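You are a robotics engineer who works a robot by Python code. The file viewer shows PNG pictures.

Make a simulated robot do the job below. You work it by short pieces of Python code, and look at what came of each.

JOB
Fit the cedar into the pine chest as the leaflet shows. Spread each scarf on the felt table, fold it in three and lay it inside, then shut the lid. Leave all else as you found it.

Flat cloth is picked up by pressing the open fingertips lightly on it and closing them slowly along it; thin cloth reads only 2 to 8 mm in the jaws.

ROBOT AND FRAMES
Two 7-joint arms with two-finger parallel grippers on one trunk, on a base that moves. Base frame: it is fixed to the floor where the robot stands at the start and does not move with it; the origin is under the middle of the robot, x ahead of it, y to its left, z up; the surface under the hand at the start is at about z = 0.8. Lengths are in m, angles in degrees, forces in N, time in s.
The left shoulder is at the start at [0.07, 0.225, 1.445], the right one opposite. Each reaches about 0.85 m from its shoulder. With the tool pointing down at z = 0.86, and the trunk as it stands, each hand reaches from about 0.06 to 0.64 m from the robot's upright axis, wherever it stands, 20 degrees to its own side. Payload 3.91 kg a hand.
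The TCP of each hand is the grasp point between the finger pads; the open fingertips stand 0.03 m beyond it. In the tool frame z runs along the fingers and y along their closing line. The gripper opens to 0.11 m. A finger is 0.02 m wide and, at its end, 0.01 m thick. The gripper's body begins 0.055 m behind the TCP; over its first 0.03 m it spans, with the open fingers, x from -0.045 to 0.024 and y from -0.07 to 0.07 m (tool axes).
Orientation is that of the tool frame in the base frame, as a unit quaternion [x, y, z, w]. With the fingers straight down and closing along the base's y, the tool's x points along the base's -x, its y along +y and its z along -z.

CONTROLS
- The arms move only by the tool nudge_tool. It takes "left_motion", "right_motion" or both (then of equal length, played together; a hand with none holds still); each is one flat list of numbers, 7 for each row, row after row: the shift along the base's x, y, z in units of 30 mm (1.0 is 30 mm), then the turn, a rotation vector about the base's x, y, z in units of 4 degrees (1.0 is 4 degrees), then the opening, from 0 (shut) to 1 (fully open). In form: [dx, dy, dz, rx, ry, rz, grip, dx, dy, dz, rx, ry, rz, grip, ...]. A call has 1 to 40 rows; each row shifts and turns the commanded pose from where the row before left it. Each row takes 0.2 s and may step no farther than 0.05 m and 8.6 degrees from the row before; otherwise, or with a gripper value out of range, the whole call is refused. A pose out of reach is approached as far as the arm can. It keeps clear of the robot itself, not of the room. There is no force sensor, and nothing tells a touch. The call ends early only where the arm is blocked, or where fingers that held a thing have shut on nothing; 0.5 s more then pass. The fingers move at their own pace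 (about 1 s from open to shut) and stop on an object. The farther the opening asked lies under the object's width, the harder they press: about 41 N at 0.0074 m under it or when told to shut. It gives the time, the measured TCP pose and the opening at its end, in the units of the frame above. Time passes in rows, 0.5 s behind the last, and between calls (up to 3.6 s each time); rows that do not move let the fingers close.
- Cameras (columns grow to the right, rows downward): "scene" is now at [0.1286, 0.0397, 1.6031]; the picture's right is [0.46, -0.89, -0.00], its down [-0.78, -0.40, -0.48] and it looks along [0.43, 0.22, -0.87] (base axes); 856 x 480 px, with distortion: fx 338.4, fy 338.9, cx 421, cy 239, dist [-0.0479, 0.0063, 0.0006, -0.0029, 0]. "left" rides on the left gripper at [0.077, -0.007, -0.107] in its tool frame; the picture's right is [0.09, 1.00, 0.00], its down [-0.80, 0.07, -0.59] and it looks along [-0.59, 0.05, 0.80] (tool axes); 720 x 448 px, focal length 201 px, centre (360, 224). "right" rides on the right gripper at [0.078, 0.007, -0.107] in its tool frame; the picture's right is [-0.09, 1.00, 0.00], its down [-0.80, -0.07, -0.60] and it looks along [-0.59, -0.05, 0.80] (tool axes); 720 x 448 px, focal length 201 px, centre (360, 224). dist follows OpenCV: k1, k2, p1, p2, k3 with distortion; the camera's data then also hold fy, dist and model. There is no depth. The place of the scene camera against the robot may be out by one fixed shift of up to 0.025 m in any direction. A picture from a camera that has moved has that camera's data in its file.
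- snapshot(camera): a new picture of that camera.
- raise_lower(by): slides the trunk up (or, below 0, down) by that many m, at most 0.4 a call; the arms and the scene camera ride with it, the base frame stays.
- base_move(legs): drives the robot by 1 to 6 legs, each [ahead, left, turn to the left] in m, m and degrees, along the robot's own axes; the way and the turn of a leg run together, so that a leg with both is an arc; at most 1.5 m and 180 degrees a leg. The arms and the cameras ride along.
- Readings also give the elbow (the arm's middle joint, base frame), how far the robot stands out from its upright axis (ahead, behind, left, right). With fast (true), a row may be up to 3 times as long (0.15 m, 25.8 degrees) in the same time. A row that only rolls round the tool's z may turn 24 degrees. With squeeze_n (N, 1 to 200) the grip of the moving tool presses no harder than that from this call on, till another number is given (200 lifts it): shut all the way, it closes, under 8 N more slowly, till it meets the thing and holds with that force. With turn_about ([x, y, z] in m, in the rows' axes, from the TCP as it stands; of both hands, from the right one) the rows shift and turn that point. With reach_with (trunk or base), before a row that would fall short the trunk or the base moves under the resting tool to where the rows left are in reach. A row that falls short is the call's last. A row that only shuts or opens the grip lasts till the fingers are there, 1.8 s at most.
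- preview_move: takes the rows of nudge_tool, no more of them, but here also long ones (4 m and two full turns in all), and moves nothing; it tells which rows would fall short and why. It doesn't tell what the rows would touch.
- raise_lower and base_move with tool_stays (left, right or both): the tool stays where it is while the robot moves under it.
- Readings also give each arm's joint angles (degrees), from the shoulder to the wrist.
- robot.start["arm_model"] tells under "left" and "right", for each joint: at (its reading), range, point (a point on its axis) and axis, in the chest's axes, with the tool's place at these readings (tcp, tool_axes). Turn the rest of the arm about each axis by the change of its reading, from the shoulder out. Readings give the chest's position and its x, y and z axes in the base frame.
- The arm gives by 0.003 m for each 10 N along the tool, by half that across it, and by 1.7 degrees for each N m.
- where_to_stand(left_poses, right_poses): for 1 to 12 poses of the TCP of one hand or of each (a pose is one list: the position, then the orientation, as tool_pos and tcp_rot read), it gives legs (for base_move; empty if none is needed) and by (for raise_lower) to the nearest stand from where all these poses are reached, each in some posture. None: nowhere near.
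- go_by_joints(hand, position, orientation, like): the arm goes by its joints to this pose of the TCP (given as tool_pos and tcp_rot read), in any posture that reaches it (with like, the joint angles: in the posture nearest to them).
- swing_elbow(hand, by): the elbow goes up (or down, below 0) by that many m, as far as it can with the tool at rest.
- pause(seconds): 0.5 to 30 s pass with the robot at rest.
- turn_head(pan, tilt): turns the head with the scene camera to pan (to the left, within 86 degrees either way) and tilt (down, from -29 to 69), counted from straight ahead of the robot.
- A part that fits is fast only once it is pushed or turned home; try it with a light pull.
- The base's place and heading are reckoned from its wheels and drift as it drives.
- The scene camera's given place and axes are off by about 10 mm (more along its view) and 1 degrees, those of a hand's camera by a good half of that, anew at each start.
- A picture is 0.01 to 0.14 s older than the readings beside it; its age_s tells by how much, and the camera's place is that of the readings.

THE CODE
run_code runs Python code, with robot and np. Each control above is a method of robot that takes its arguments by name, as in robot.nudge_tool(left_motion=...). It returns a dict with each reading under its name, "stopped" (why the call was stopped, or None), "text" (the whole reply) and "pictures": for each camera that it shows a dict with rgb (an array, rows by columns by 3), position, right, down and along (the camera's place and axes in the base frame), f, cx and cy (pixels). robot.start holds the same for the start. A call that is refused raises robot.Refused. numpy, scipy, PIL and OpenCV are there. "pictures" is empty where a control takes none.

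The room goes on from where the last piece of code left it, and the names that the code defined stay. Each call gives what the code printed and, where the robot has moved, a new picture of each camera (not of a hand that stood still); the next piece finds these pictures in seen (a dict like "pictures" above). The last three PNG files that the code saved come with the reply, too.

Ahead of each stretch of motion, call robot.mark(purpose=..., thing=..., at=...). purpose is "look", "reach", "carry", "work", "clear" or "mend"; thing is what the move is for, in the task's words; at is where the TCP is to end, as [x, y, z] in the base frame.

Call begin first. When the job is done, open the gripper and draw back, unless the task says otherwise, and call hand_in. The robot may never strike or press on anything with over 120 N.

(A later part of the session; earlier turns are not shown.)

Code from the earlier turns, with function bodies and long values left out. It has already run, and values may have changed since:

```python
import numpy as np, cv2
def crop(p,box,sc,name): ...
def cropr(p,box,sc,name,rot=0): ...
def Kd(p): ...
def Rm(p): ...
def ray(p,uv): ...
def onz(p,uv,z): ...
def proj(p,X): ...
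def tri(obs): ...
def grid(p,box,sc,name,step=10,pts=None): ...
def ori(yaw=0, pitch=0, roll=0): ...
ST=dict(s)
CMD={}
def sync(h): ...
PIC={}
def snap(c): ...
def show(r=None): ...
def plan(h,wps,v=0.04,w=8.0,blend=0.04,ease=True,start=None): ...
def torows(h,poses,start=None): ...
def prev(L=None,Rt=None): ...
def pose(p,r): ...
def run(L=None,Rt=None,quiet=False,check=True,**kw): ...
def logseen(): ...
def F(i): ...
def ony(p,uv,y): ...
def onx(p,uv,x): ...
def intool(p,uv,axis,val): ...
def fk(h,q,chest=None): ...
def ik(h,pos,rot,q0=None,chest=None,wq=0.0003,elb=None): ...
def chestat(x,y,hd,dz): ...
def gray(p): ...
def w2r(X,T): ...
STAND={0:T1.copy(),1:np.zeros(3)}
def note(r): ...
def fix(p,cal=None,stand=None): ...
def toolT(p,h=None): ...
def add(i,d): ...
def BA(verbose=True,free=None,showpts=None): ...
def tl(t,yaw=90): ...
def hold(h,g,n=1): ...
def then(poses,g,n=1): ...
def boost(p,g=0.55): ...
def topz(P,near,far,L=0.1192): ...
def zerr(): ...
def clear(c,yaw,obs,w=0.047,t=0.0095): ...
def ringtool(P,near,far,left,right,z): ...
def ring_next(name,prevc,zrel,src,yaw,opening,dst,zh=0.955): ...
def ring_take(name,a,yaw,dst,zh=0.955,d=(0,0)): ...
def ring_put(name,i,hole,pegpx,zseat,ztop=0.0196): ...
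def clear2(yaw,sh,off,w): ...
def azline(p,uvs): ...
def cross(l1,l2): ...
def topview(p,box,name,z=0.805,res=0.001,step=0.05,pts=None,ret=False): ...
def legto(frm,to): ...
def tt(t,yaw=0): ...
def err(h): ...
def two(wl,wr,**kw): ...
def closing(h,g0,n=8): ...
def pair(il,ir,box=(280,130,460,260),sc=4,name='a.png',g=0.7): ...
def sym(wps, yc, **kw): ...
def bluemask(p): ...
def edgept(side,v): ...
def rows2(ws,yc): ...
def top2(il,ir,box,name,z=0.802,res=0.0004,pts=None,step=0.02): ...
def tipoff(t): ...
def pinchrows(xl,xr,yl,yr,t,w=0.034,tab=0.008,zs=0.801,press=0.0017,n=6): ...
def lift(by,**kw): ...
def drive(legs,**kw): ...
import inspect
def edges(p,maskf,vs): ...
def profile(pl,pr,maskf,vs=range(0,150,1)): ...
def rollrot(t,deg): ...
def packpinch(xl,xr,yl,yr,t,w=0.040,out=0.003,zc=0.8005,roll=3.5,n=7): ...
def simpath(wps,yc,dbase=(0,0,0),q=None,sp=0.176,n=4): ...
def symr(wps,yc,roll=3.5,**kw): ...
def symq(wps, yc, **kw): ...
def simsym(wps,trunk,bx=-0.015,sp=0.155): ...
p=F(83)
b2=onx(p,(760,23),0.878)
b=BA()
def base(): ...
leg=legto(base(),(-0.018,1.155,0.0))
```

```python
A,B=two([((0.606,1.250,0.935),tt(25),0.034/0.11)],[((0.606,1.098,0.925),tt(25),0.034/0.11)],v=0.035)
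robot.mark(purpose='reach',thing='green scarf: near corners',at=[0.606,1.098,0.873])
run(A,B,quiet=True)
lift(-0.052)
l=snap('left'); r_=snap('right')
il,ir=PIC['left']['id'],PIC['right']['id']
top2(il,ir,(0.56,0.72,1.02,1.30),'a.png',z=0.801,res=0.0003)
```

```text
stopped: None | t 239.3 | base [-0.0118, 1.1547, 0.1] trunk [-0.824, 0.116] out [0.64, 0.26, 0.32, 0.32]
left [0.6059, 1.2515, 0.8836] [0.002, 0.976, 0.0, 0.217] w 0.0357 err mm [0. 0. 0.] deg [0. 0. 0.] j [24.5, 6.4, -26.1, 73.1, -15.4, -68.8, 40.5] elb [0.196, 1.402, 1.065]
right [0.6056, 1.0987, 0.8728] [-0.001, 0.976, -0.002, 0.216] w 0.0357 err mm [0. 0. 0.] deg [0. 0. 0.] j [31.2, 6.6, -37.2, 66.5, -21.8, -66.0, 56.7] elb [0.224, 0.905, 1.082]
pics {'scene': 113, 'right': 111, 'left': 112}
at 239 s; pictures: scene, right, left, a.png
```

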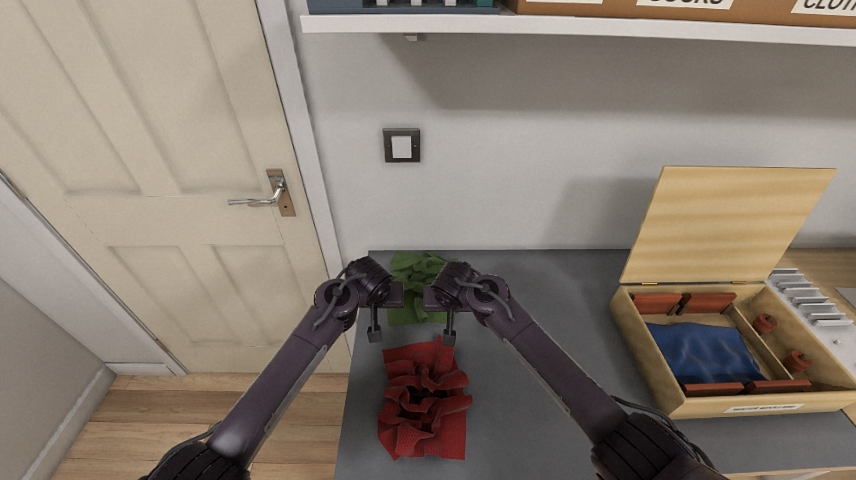

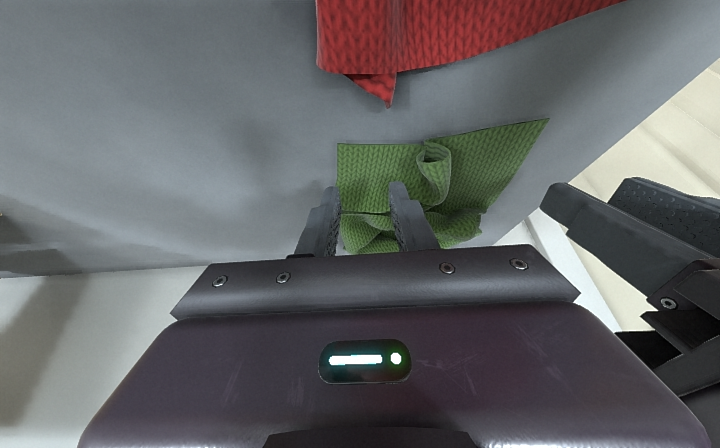

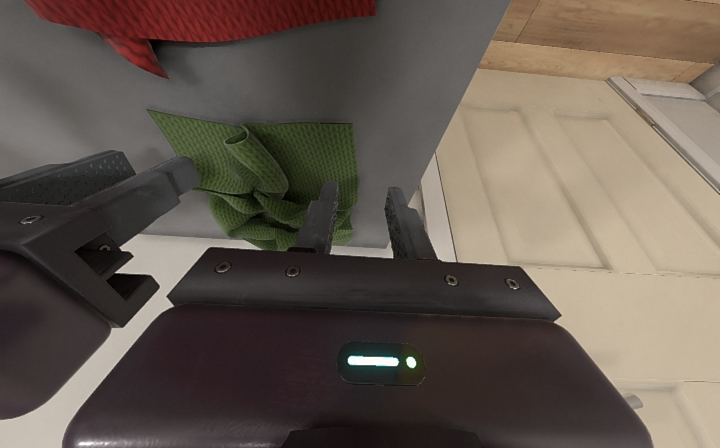

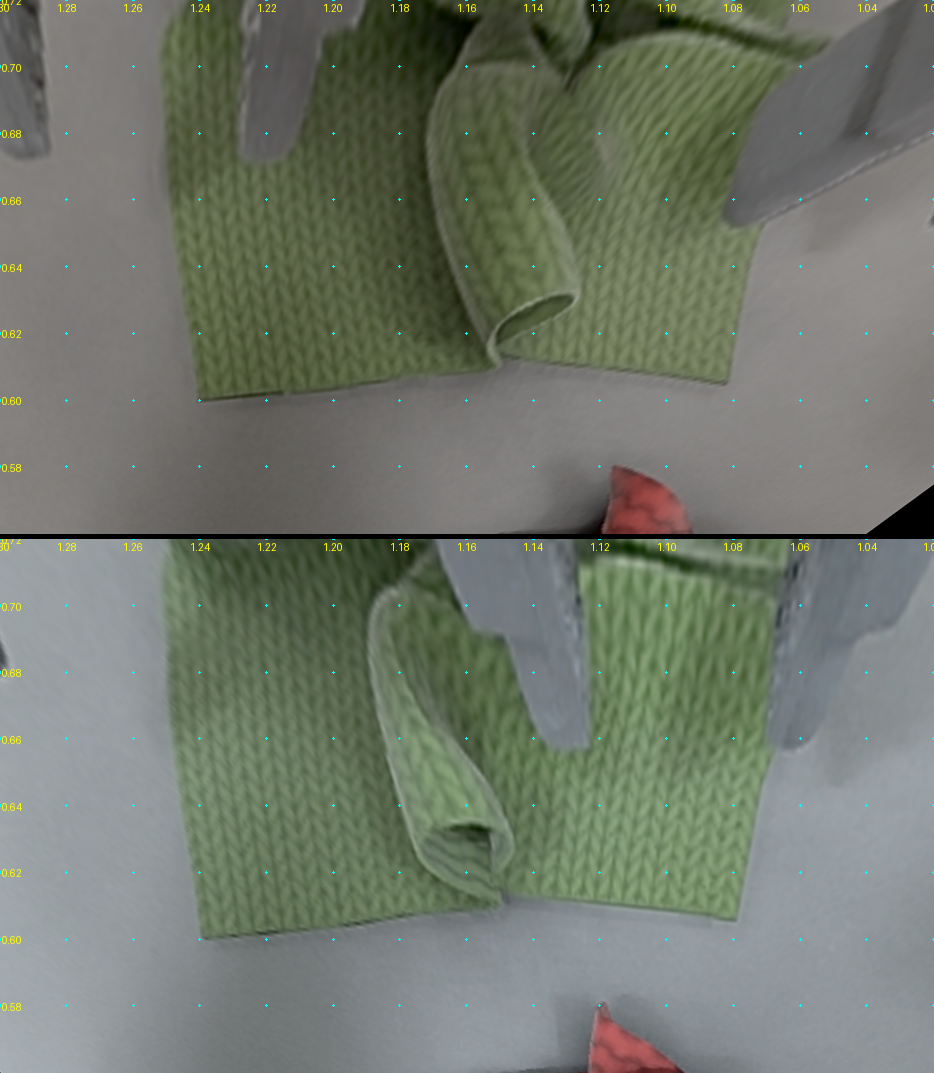

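```python
def pinch1(x,y,sg,t,w=0.034,tab=0.008,zs=0.801,press=0.0017,n=6,f=0.0,yaw=0):
    """one hand; x contact line, y side edge, sg +1 for the left edge; f=1 keeps the inner finger put"""
    dx,dz=tipoff(t); c=np.array([x-dx,y-sg*(tab+w/2),zs-dz-press])
    down=[(c+[0,0,h],tt(t),w/0.11) for h in(0.012,0.006,0.002,0)]
    ws=[w*(1-(k+1)/n) for k in range(n)]
    cl=[(c+[0,-sg*f*min(w-ww,w-0.004)/2*g,0],tt(t),ww/0.11) for ww,g in zip(ws,[0.4,0.75,0.9,1,1,1,1,1])]
    return down,cl
dr,cr=pinch1(0.620,1.078,-1,25); dl,cl=pinch1(0.614,1.241,1,25)
c=dr[-1][0]; e=dl[-1][0]; print(c,e)
g=0.034/0.11
Rr=[(c+[-0.004,-0.002,0.028],tt(25),g)]+dr+cr+[cr[-1]]
Rr+=[(c+[0,-0.002,0.005],tt(25),0),(c+[-0.002,-0.016,0.009],tt(25),0),(c+[-0.004,-0.032,0.009],tt(25),0),(c+[-0.005,-0.041,0.008],tt(25),0)]
n0=len(Rr)-3
Lr=[(CMD['left'][0].copy(),CMD['left'][1],g)]*n0+[(e+[0,0.027,0.045],tt(25),g),(e+[0,0.013,0.034],tt(25),g),(e+[0,0.003,0.022],tt(25),g)]+dl+cl+[cl[-1]]
robot.mark(purpose='reach',thing='green scarf: near corners',at=[float(v) for v in c])
run(Lr,Rr)
l=snap('left'); r_=snap('right')
il,ir=PIC['left']['id'],PIC['right']['id']
grid(boost(F(il),0.7),(300,140,440,260),6,'b.png',10)
grid(boost(F(ir),0.7),(285,140,425,260),6,'c.png',10)
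```

```text
[0.6164 1.103  0.8307] [0.6104 1.216  0.8307]
stopped: None | t 248.2 | base [-0.0118, 1.1547, 0.1] trunk [-0.824, 0.116] out [0.65, 0.26, 0.3, 0.34]
left [0.6108, 1.2145, 0.8327] [-0.003, 0.976, -0.003, 0.217] w 0.0022 err mm [ 0.4 -1.5  2. ] deg [-0.4 -0.1  0.3] j [28.5, 2.7, -33.6, 59.5, -8.6, -60.2, 41.3] elb [0.214, 1.381, 1.073]
right [0.612, 1.062, 0.8389] [0.002, 0.976, 0.001, 0.217] w 0.0 err mm [0.6 0.  0.2] deg [ 0.2 -0.1 -0.2] j [30.6, 9.0, -36.4, 61.9, -20.7, -59.1, 54.3] elb [0.221, 0.892, 1.081]
pics {'scene': 113, 'right': 115, 'left': 114}
at 248 s; pictures: scene, right, left, b.png, c.png
```

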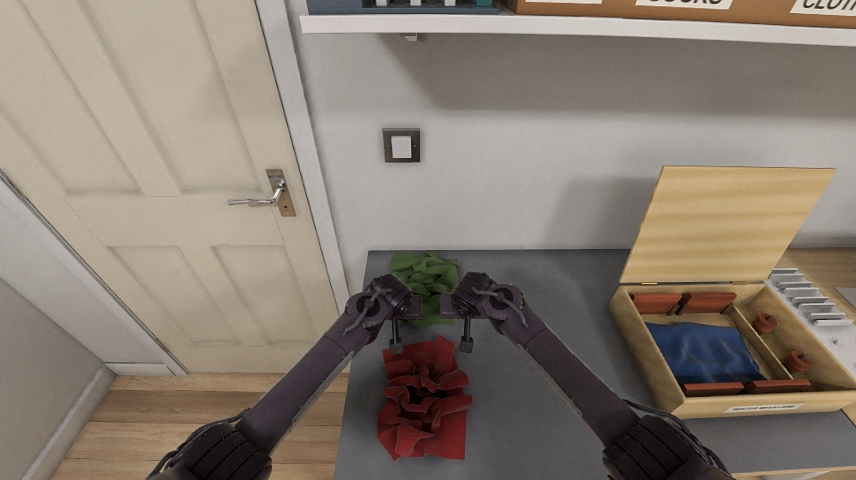

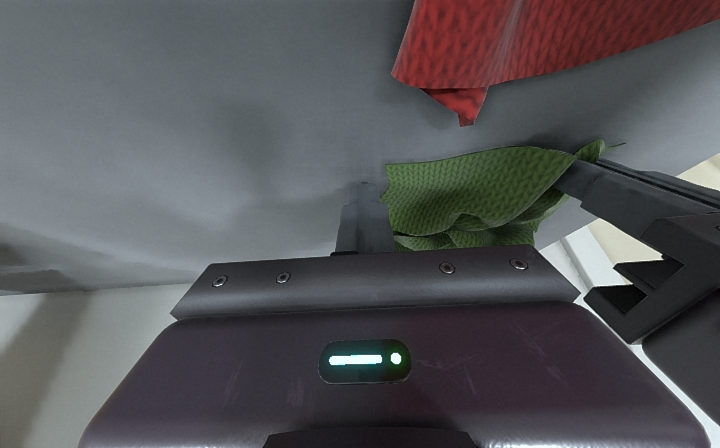

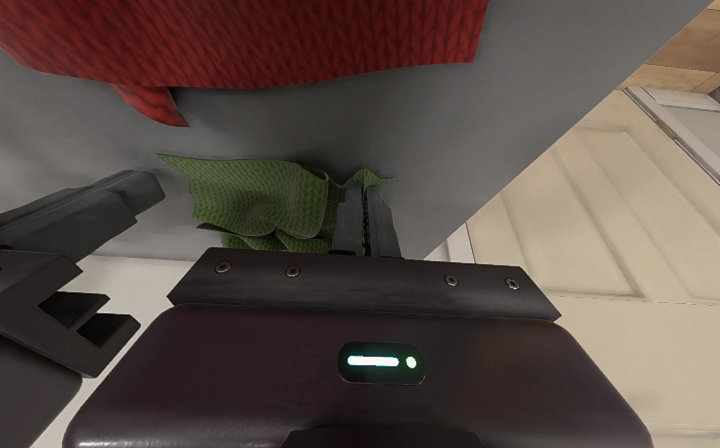

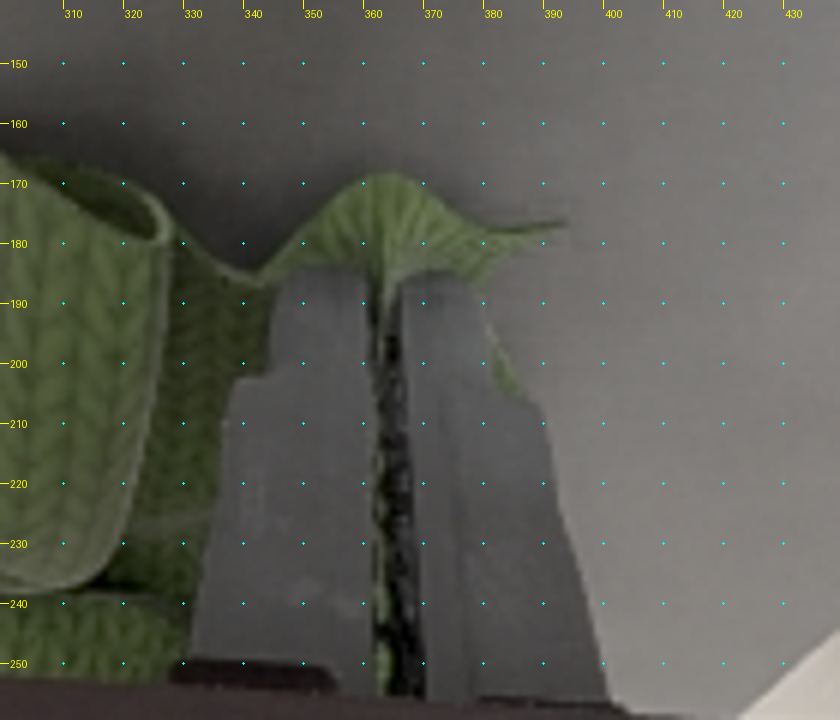

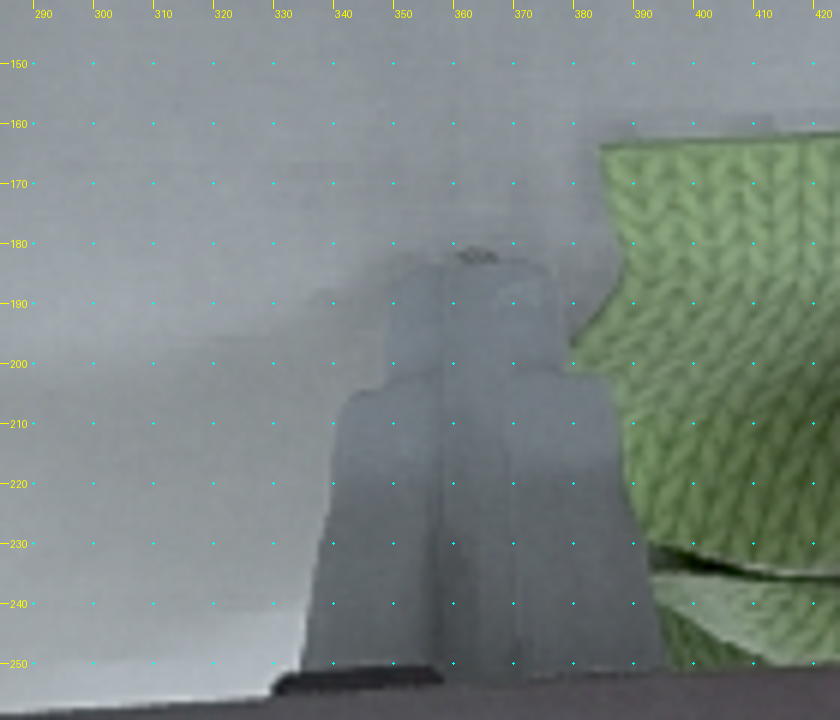

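```python
top2(il,ir,(0.56,0.72,1.02,1.30),'a.png',z=0.801,res=0.0003)
grid(boost(F(ir),0.7),(340,120,640,260),4.5,'b.png',10)
grid(boost(F(il),0.7),(130,130,410,260),4.5,'c.png',10)
print(tri([(F(il),(158,154)),(F(ir),(385,164))]))
```

```text
(array([0.6079, 1.0788, 0.7989]), [0.00026843009151066477, 0.00026843009151050247])
at 248 s; pictures: a.png, b.png, c.png
```

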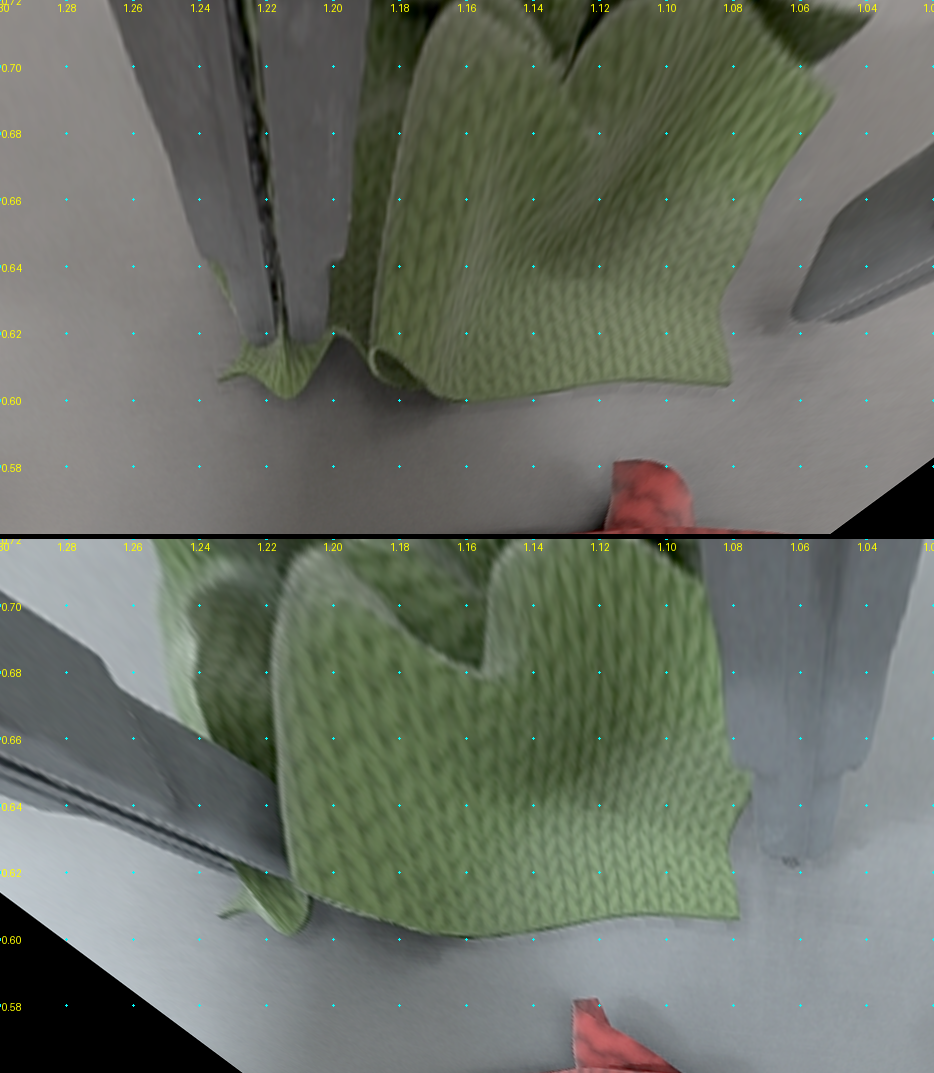

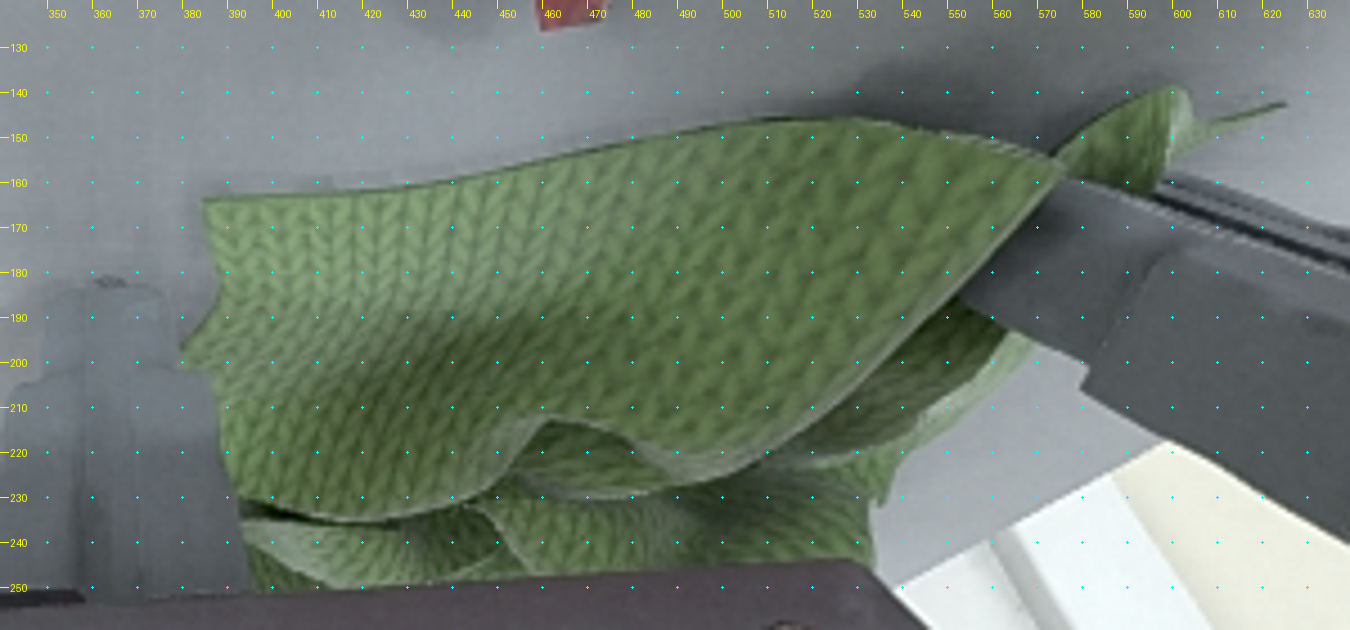

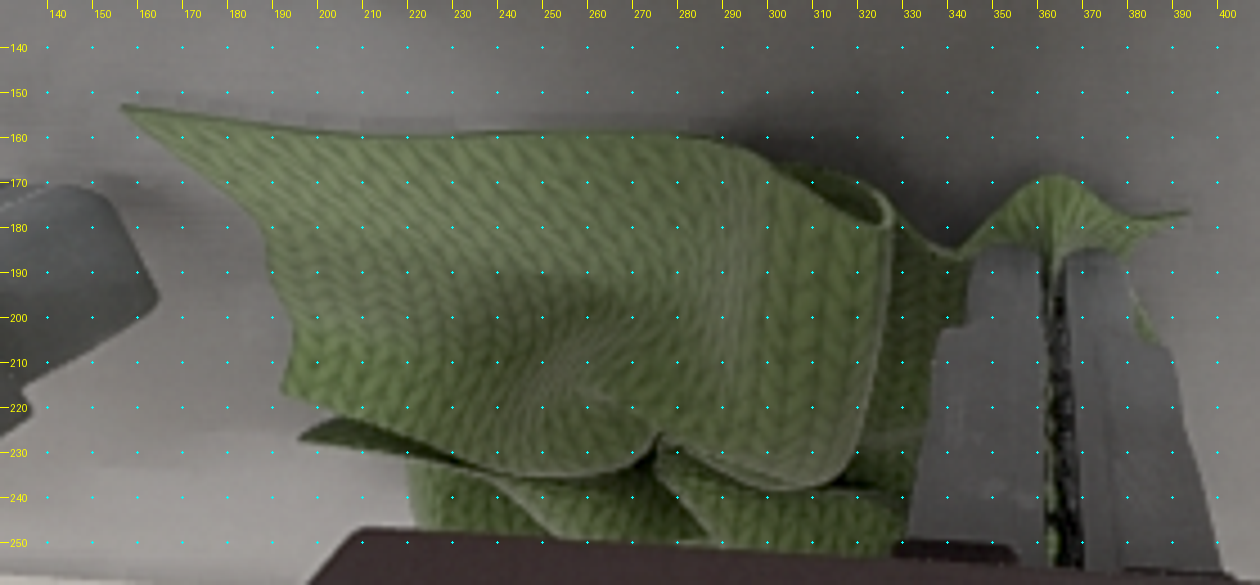

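```python
g=0.038/0.11
e=CMD['left'][0].copy()
Lr=[(e+[0,0.002,0.005],tt(25),0),(e+[0,0.012,0.009],tt(25),0),(e+[0,0.026,0.009],tt(25),0),(e+[0,0.034,0.009],tt(25),0),(e+[0,0.036,0.009],tt(25),0)]
Rr=[(np.array([0.613,1.064,0.848]),tt(25),g*0.4),(np.array([0.615,1.075,0.856]),tt(25),g*0.8),(np.array([0.617,1.092,0.857]),tt(25),g),(np.array([0.618,1.105,0.853]),tt(25),g),(np.array([0.618,1.109,0.848]),tt(25),g)]
robot.mark(purpose='mend',thing='green scarf: right corner missed, pinch it again',at=[0.618,1.109,0.848])
run(Lr,Rr)
l=snap('left'); r_=snap('right')
il,ir=PIC['left']['id'],PIC['right']['id']
top2(il,ir,(0.56,0.72,1.02,1.30),'a.png',z=0.801,res=0.0003)
```

```text
stopped: None | t 249.7 | base [-0.0118, 1.1547, 0.1] trunk [-0.824, 0.116] out [0.66, 0.26, 0.32, 0.31]
left [0.6108, 1.252, 0.8393] [-0.003, 0.977, -0.003, 0.215] w 0.0022 err mm [ 0.4 -0.  -0.4] deg [-0.4  0.2  0.3] j [26.0, 5.9, -28.8, 64.2, -12.3, -61.5, 40.1] elb [0.203, 1.399, 1.068]
right [0.6187, 1.1089, 0.8485] [0.001, 0.976, 0.001, 0.216] w 0.0382 err mm [ 0.7 -0.1  0.5] deg [ 0.1  0.  -0.1] j [34.0, 3.7, -39.4, 57.5, -17.5, -60.7, 54.5] elb [0.236, 0.921, 1.089]
pics {'scene': 113, 'right': 117, 'left': 116}
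at 250 s; pictures: scene, right, left, a.png
```

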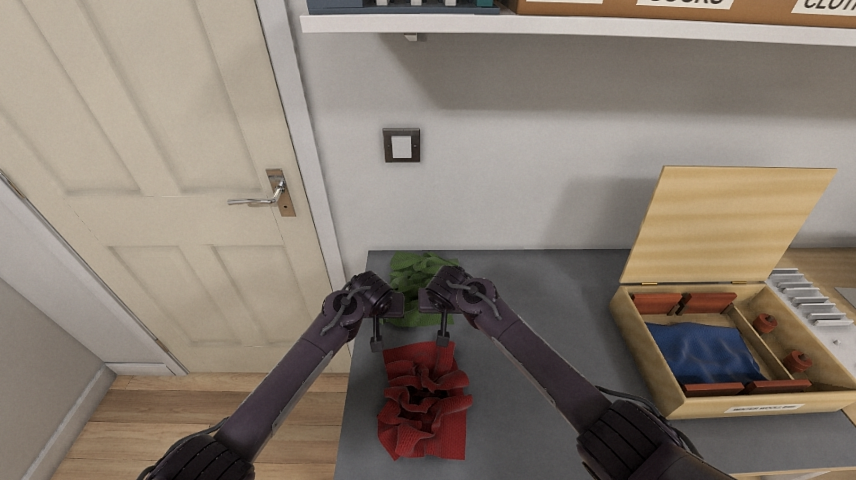

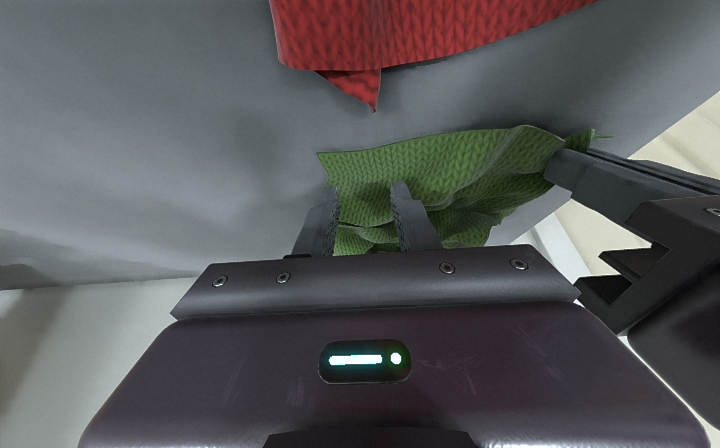

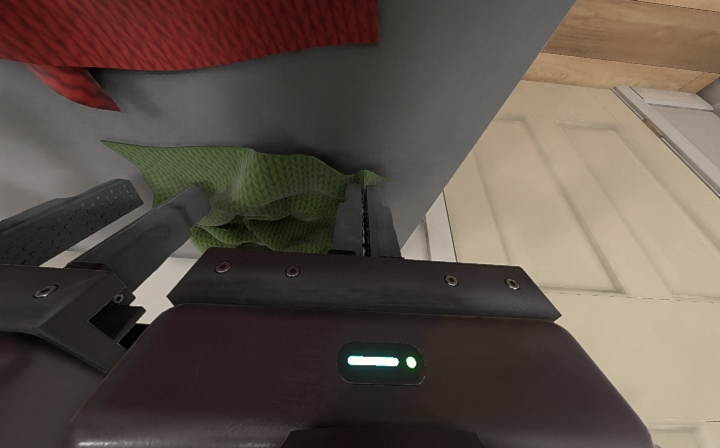

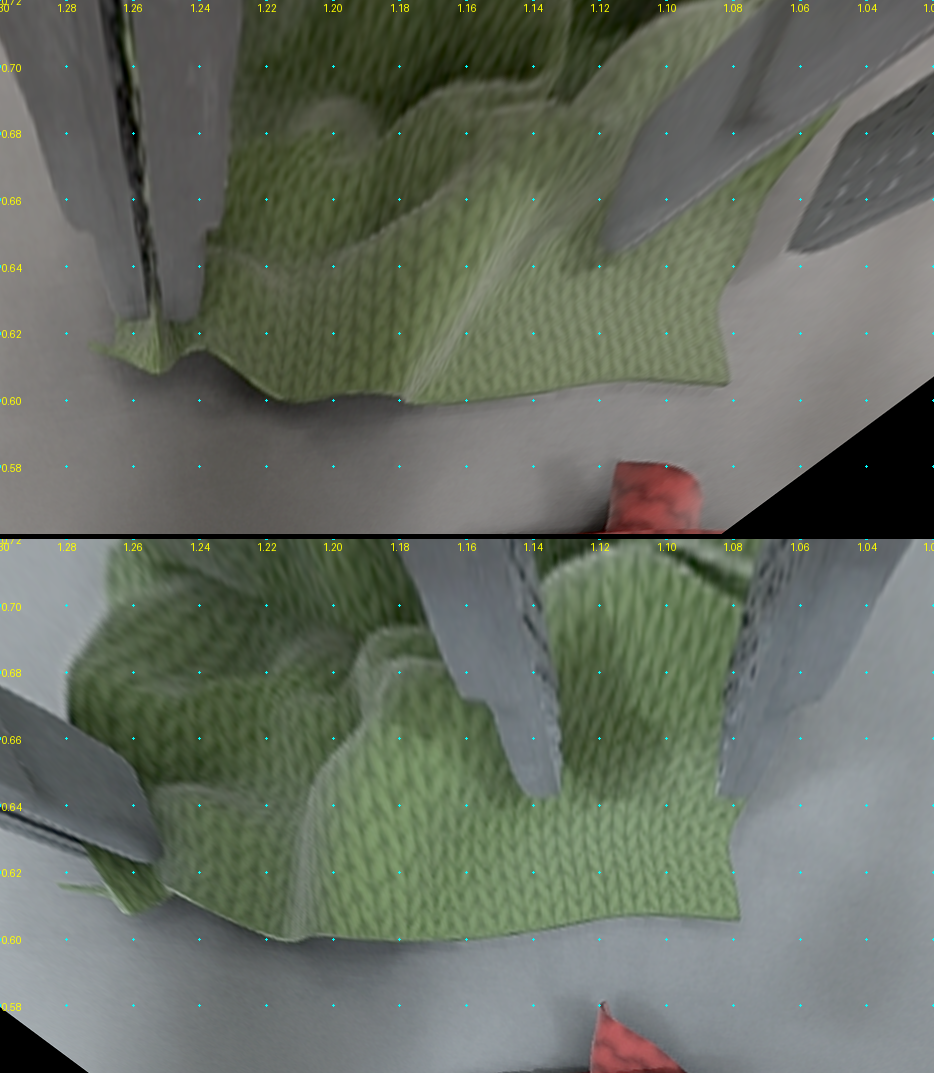

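```python
dr,cr=pinch1(0.619,1.082,-1,25,w=0.038,tab=0.011,press=0.0025,n=7,f=0.0)
print(dr[-1][0])
run(None,dr[0:]+[dr[-1]])
r_=snap('right'); l=snap('left')
il,ir=PIC['left']['id'],PIC['right']['id']
grid(boost(F(ir),0.7),(290,140,440,260),7,'b.png',10)
grid(boost(F(il),0.7),(90,130,240,240),7,'c.png',10)
```

```text
[0.6154 1.112  0.8299]
stopped: None | t 250.7 | base [-0.0118, 1.1547, 0.1] trunk [-0.824, 0.116] out [0.65, 0.26, 0.32, 0.3]
left [0.6101, 1.2522, 0.8395] [-0.003, 0.976, -0.003, 0.216] w 0.0022 err mm [-0.3  0.2 -0.2] deg [-0.4  0.   0.3] j [26.1, 5.9, -28.8, 64.0, -12.2, -61.4, 40.1] elb [0.203, 1.399, 1.068]
right [0.6163, 1.1127, 0.833] [0.001, 0.976, 0.001, 0.218] w 0.0382 err mm [0.9 0.7 3.1] deg [ 0.1 -0.2 -0.1] j [34.4, 2.8, -41.1, 54.1, -15.5, -58.1, 54.0] elb [0.238, 0.926, 1.09]
pics {'scene': 113, 'right': 119, 'left': 118}
at 251 s; pictures: scene, right, b.png, c.png
```

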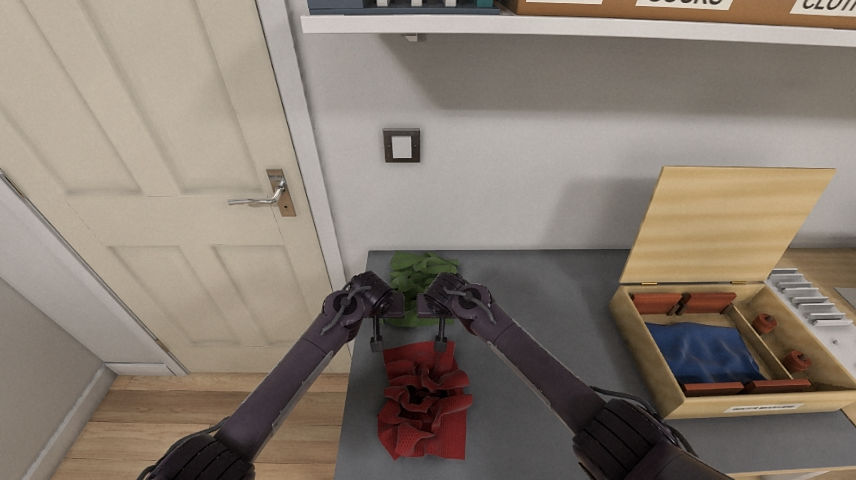

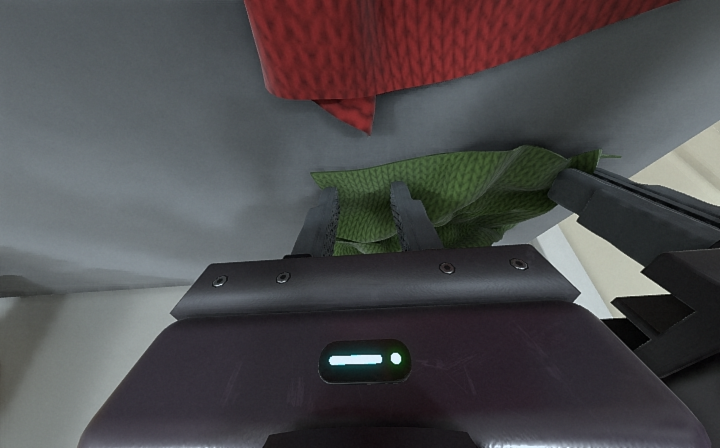

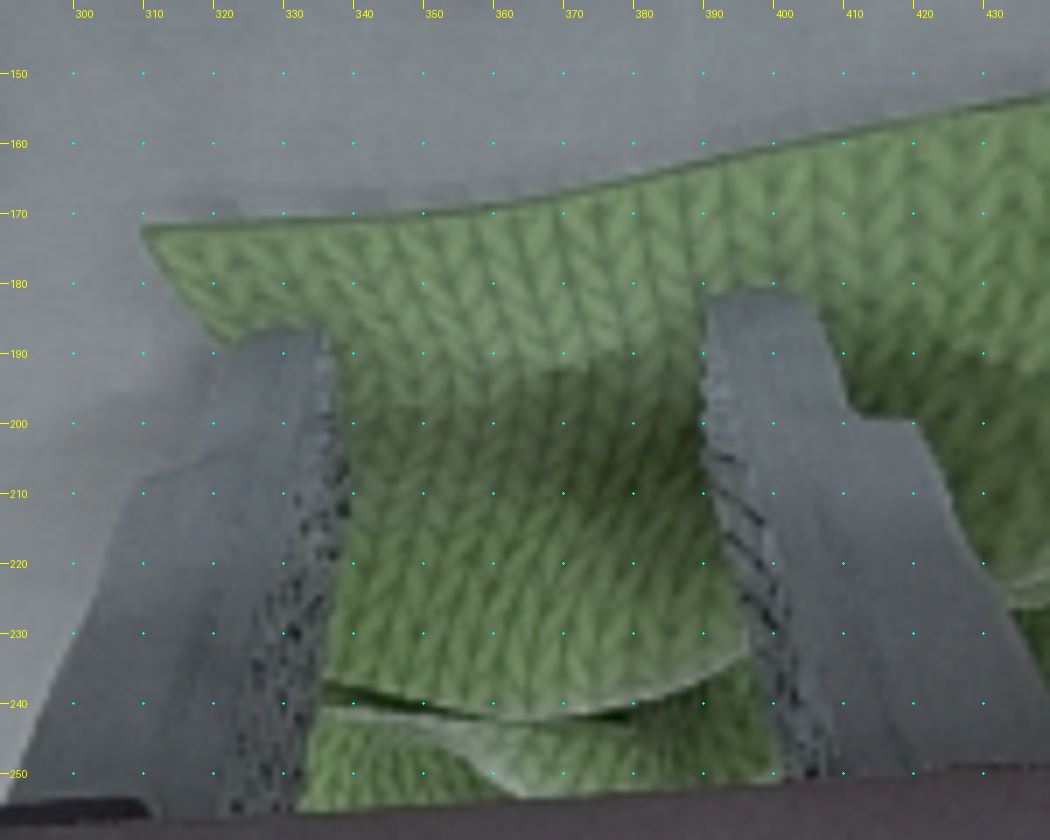

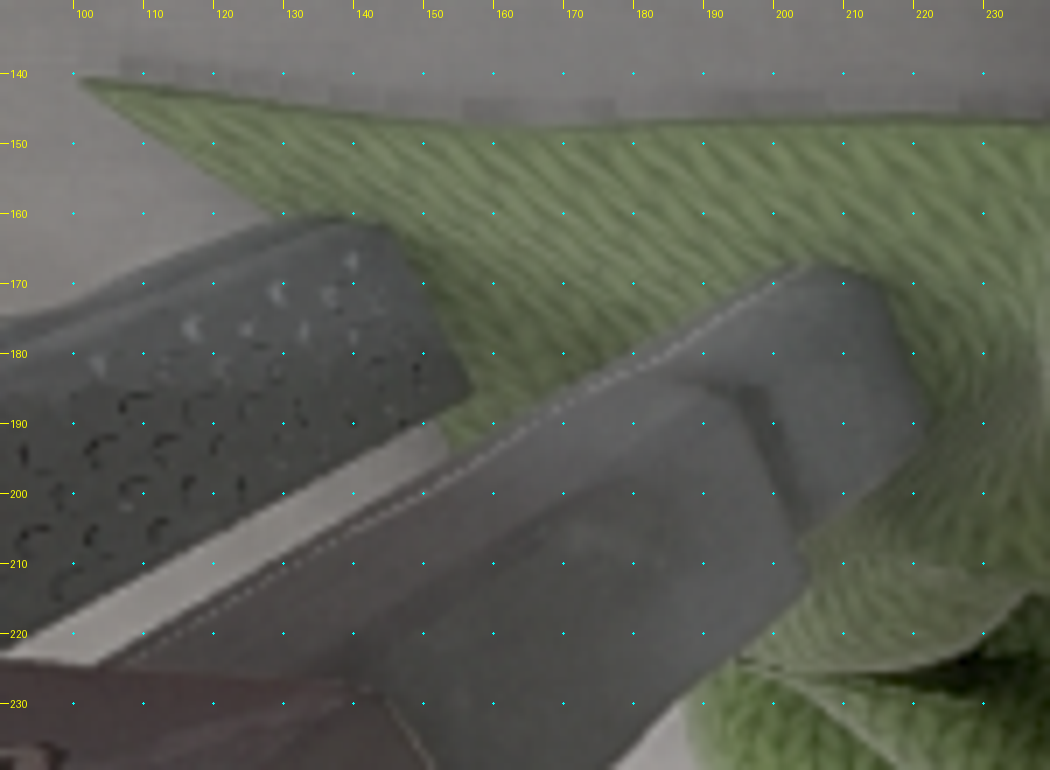

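```python
c=CMD['right'][0].copy()+[0,0,0.0006]
Rr=[(c,tt(25),0.038/0.11*(1-(k+1)/8)) for k in range(8)]; Rr+=[Rr[-1]]
run(None,Rr)
r_=snap('right'); l=snap('left')
il,ir=PIC['left']['id'],PIC['right']['id']
grid(boost(F(ir),0.7),(290,140,440,260),7,'b.png',10)
grid(boost(F(il),0.7),(90,130,240,240),7,'c.png',10)
```

```text
stopped: None | t 255.1 | base [-0.0118, 1.1547, 0.1] trunk [-0.824, 0.116] out [0.65, 0.26, 0.32, 0.31]
left [0.6103, 1.2519, 0.8391] [-0.003, 0.976, -0.003, 0.216] w 0.0022 err mm [-0.1 -0.1 -0.6] deg [-0.4  0.   0.3] j [26.1, 5.9, -28.8, 64.0, -12.2, -61.4, 40.0] elb [0.203, 1.399, 1.068]
right [0.6168, 1.1121, 0.8329] [0.002, 0.976, 0.0, 0.22] w 0.0022 err mm [1.4 0.1 2.4] deg [ 0.  -0.4 -0.2] j [34.4, 2.9, -41.4, 54.3, -15.1, -58.1, 53.9] elb [0.237, 0.925, 1.0899]
pics {'scene': 113, 'right': 120, 'left': 121}
at 255 s; pictures: scene, right, b.png, c.png
```

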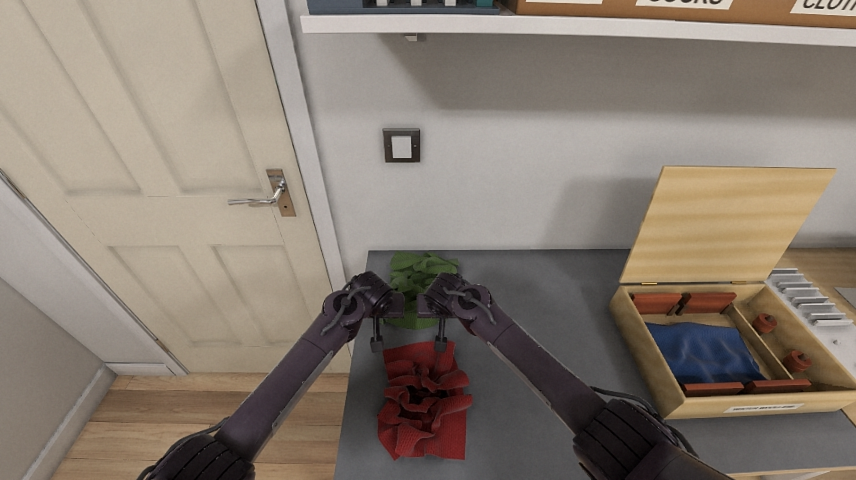

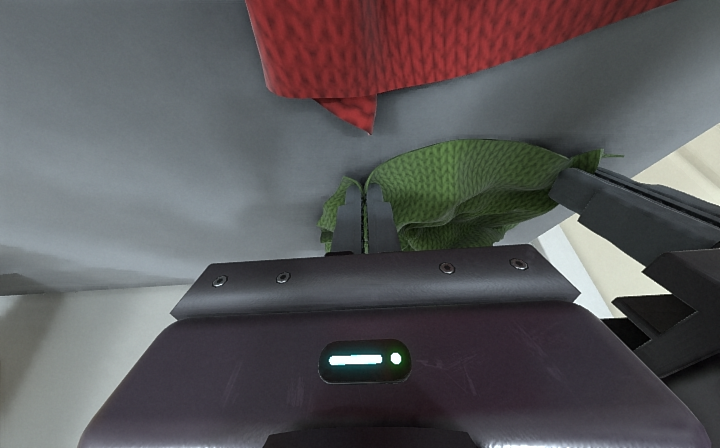

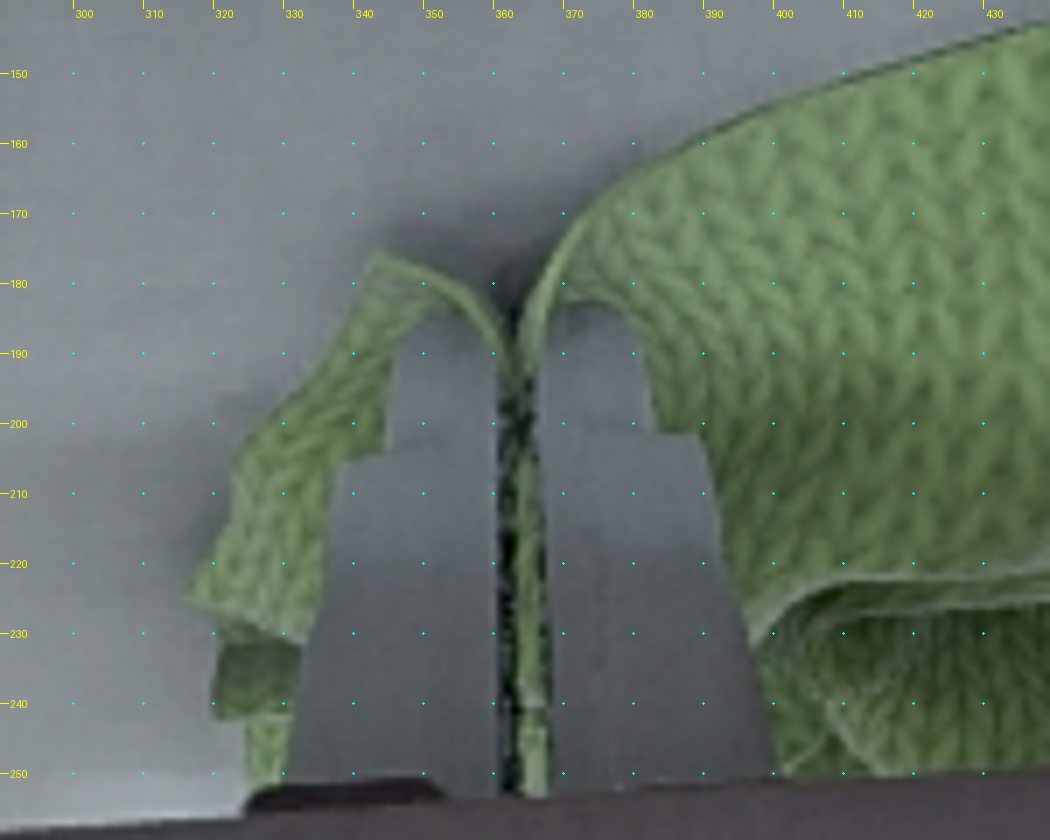

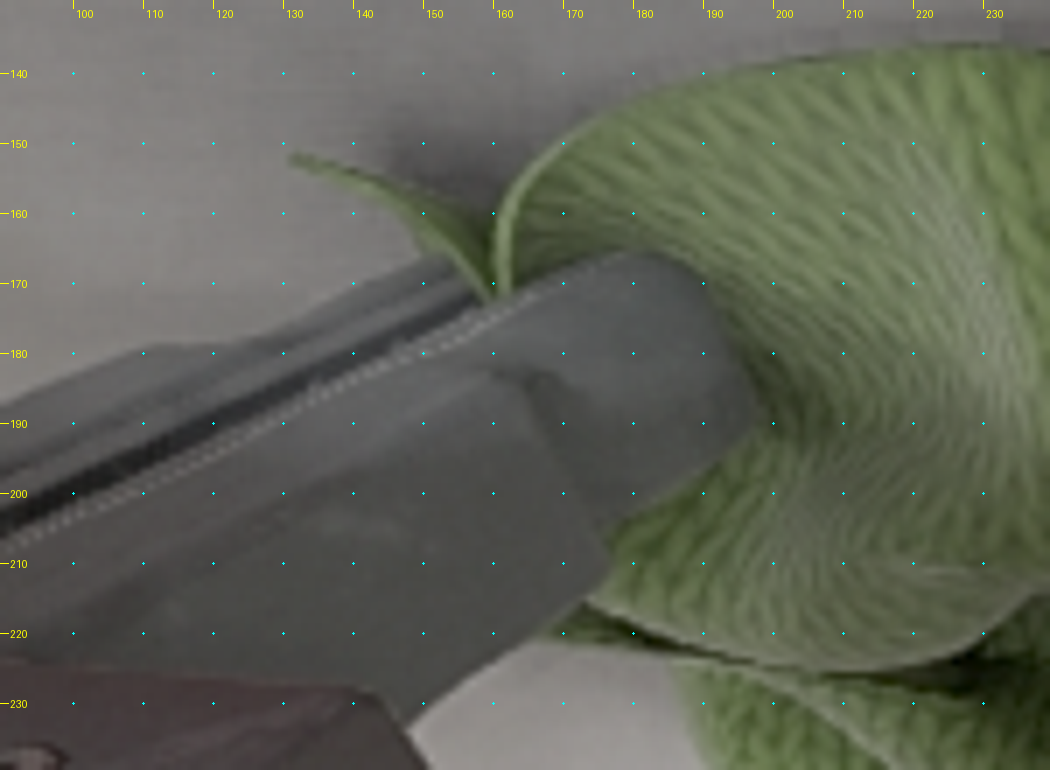

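```python
sp=0.149
A,B=symq([(0.618,sp,0.875,29,0,0,0.018),(0.66,sp,1.05,50,0,0,0.028),(0.725,sp,1.30,80,0,0,0.028)],[1.178,1.165,1.153],blend=0.04)
print(len(A),prev(A,B))
robot.mark(purpose='work',thing='green scarf: lift to unfurl it',at=[0.725,1.153+sp/2,1.30])
run(A,B)
```

```text
20 every row is in reach
stopped: None | t 259.7 | base [-0.0118, 1.1547, 0.1] trunk [-0.824, 0.116] out [0.77, 0.26, 0.38, 0.4]
left [0.7255, 1.2269, 1.2998] [-0.002, 0.767, -0.001, 0.642] w 0.0022 err mm [ 0.5 -0.6 -0.2] deg [-0.2  0.1  0.1] j [56.1, 18.1, -46.6, 89.1, 11.6, -59.4, 39.2] elb [0.304, 1.457, 1.179]
right [0.7256, 1.0786, 1.3001] [-0.001, 0.767, 0.003, 0.642] w 0.002 err mm [0.6 0.1 0.1] deg [0.2 0.1 0.3] j [61.3, 22.6, -52.5, 89.3, 3.8, -59.9, 52.6] elb [0.31, 0.827, 1.204]
pics {'scene': 113, 'right': 122, 'left': 123}
at 260 s; pictures: scene, right, left
```

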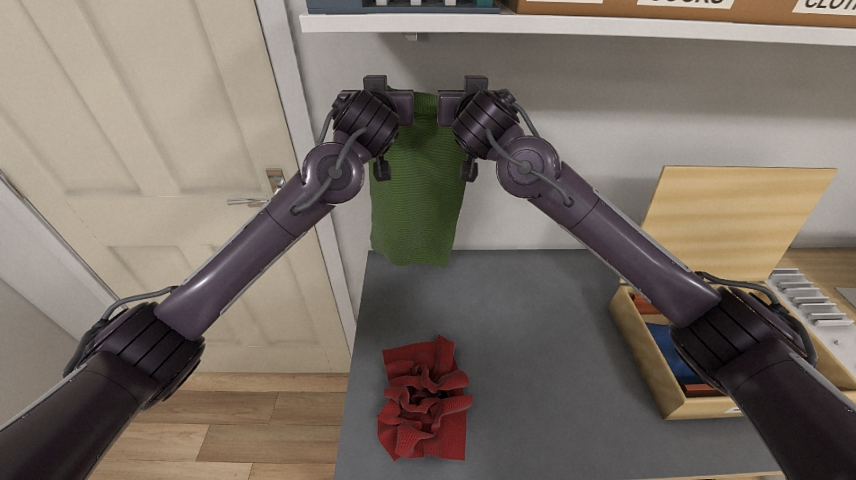

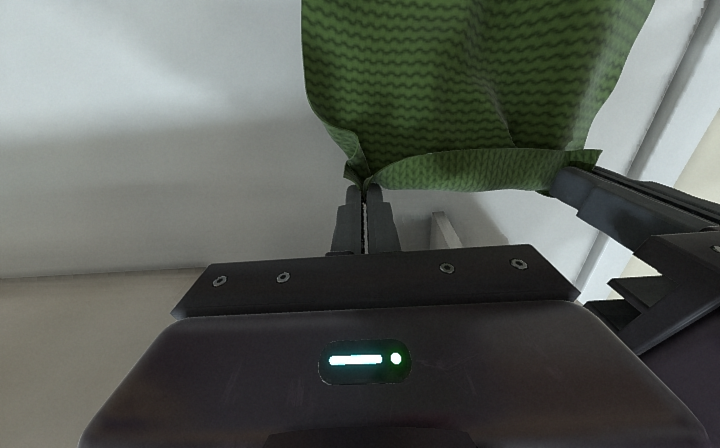

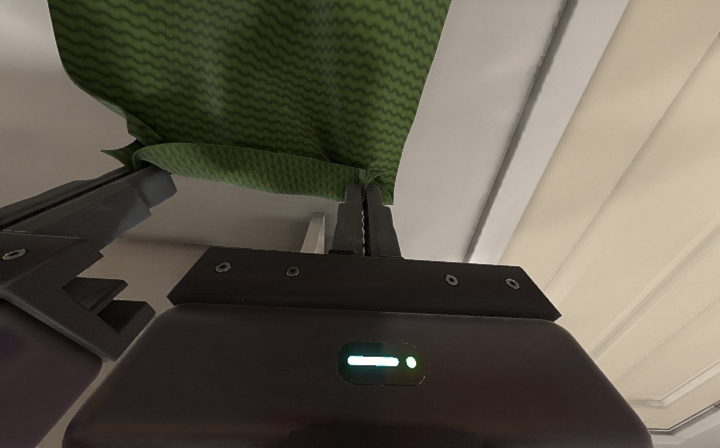

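```python
logseen()
grid(boost(F('scene'),0.7),(340,150,500,290),7,'b.png',10)
p=F('scene')
for uv in((371,248),(390,262),(420,263),(447,267)):
    print(uv,np.round(onx(p,uv,0.765),3),np.round(onx(p,uv,0.785),3))
```

```text
{'scene': 124, 'right': 125, 'left': 126}
(371, 248) [0.765 1.289 0.902] [0.785 1.293 0.883]
(390, 262) [0.765 1.243 0.851] [0.785 1.246 0.83 ]
(420, 263) [0.765 1.163 0.847] [0.785 1.163 0.826]
(447, 267) [0.765 1.09  0.832] [0.785 1.088 0.811]
at 260 s; pictures: b.png
```

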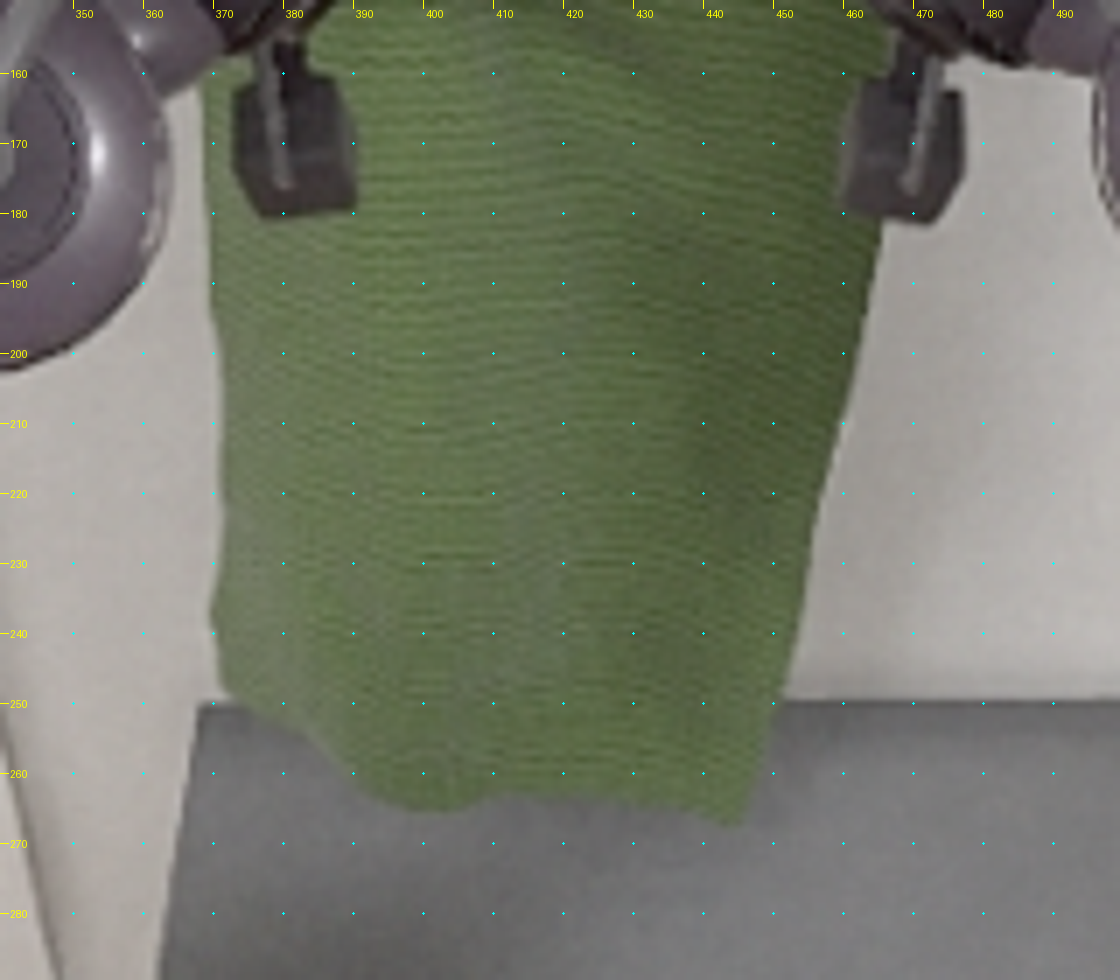

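```python
s=snap('scene')
grid(boost(F('scene'),0.7),(340,70,500,290),5,'b.png',10)
print(ST['clock'])
```

```text
259.7
at 263 s; pictures: b.png
```

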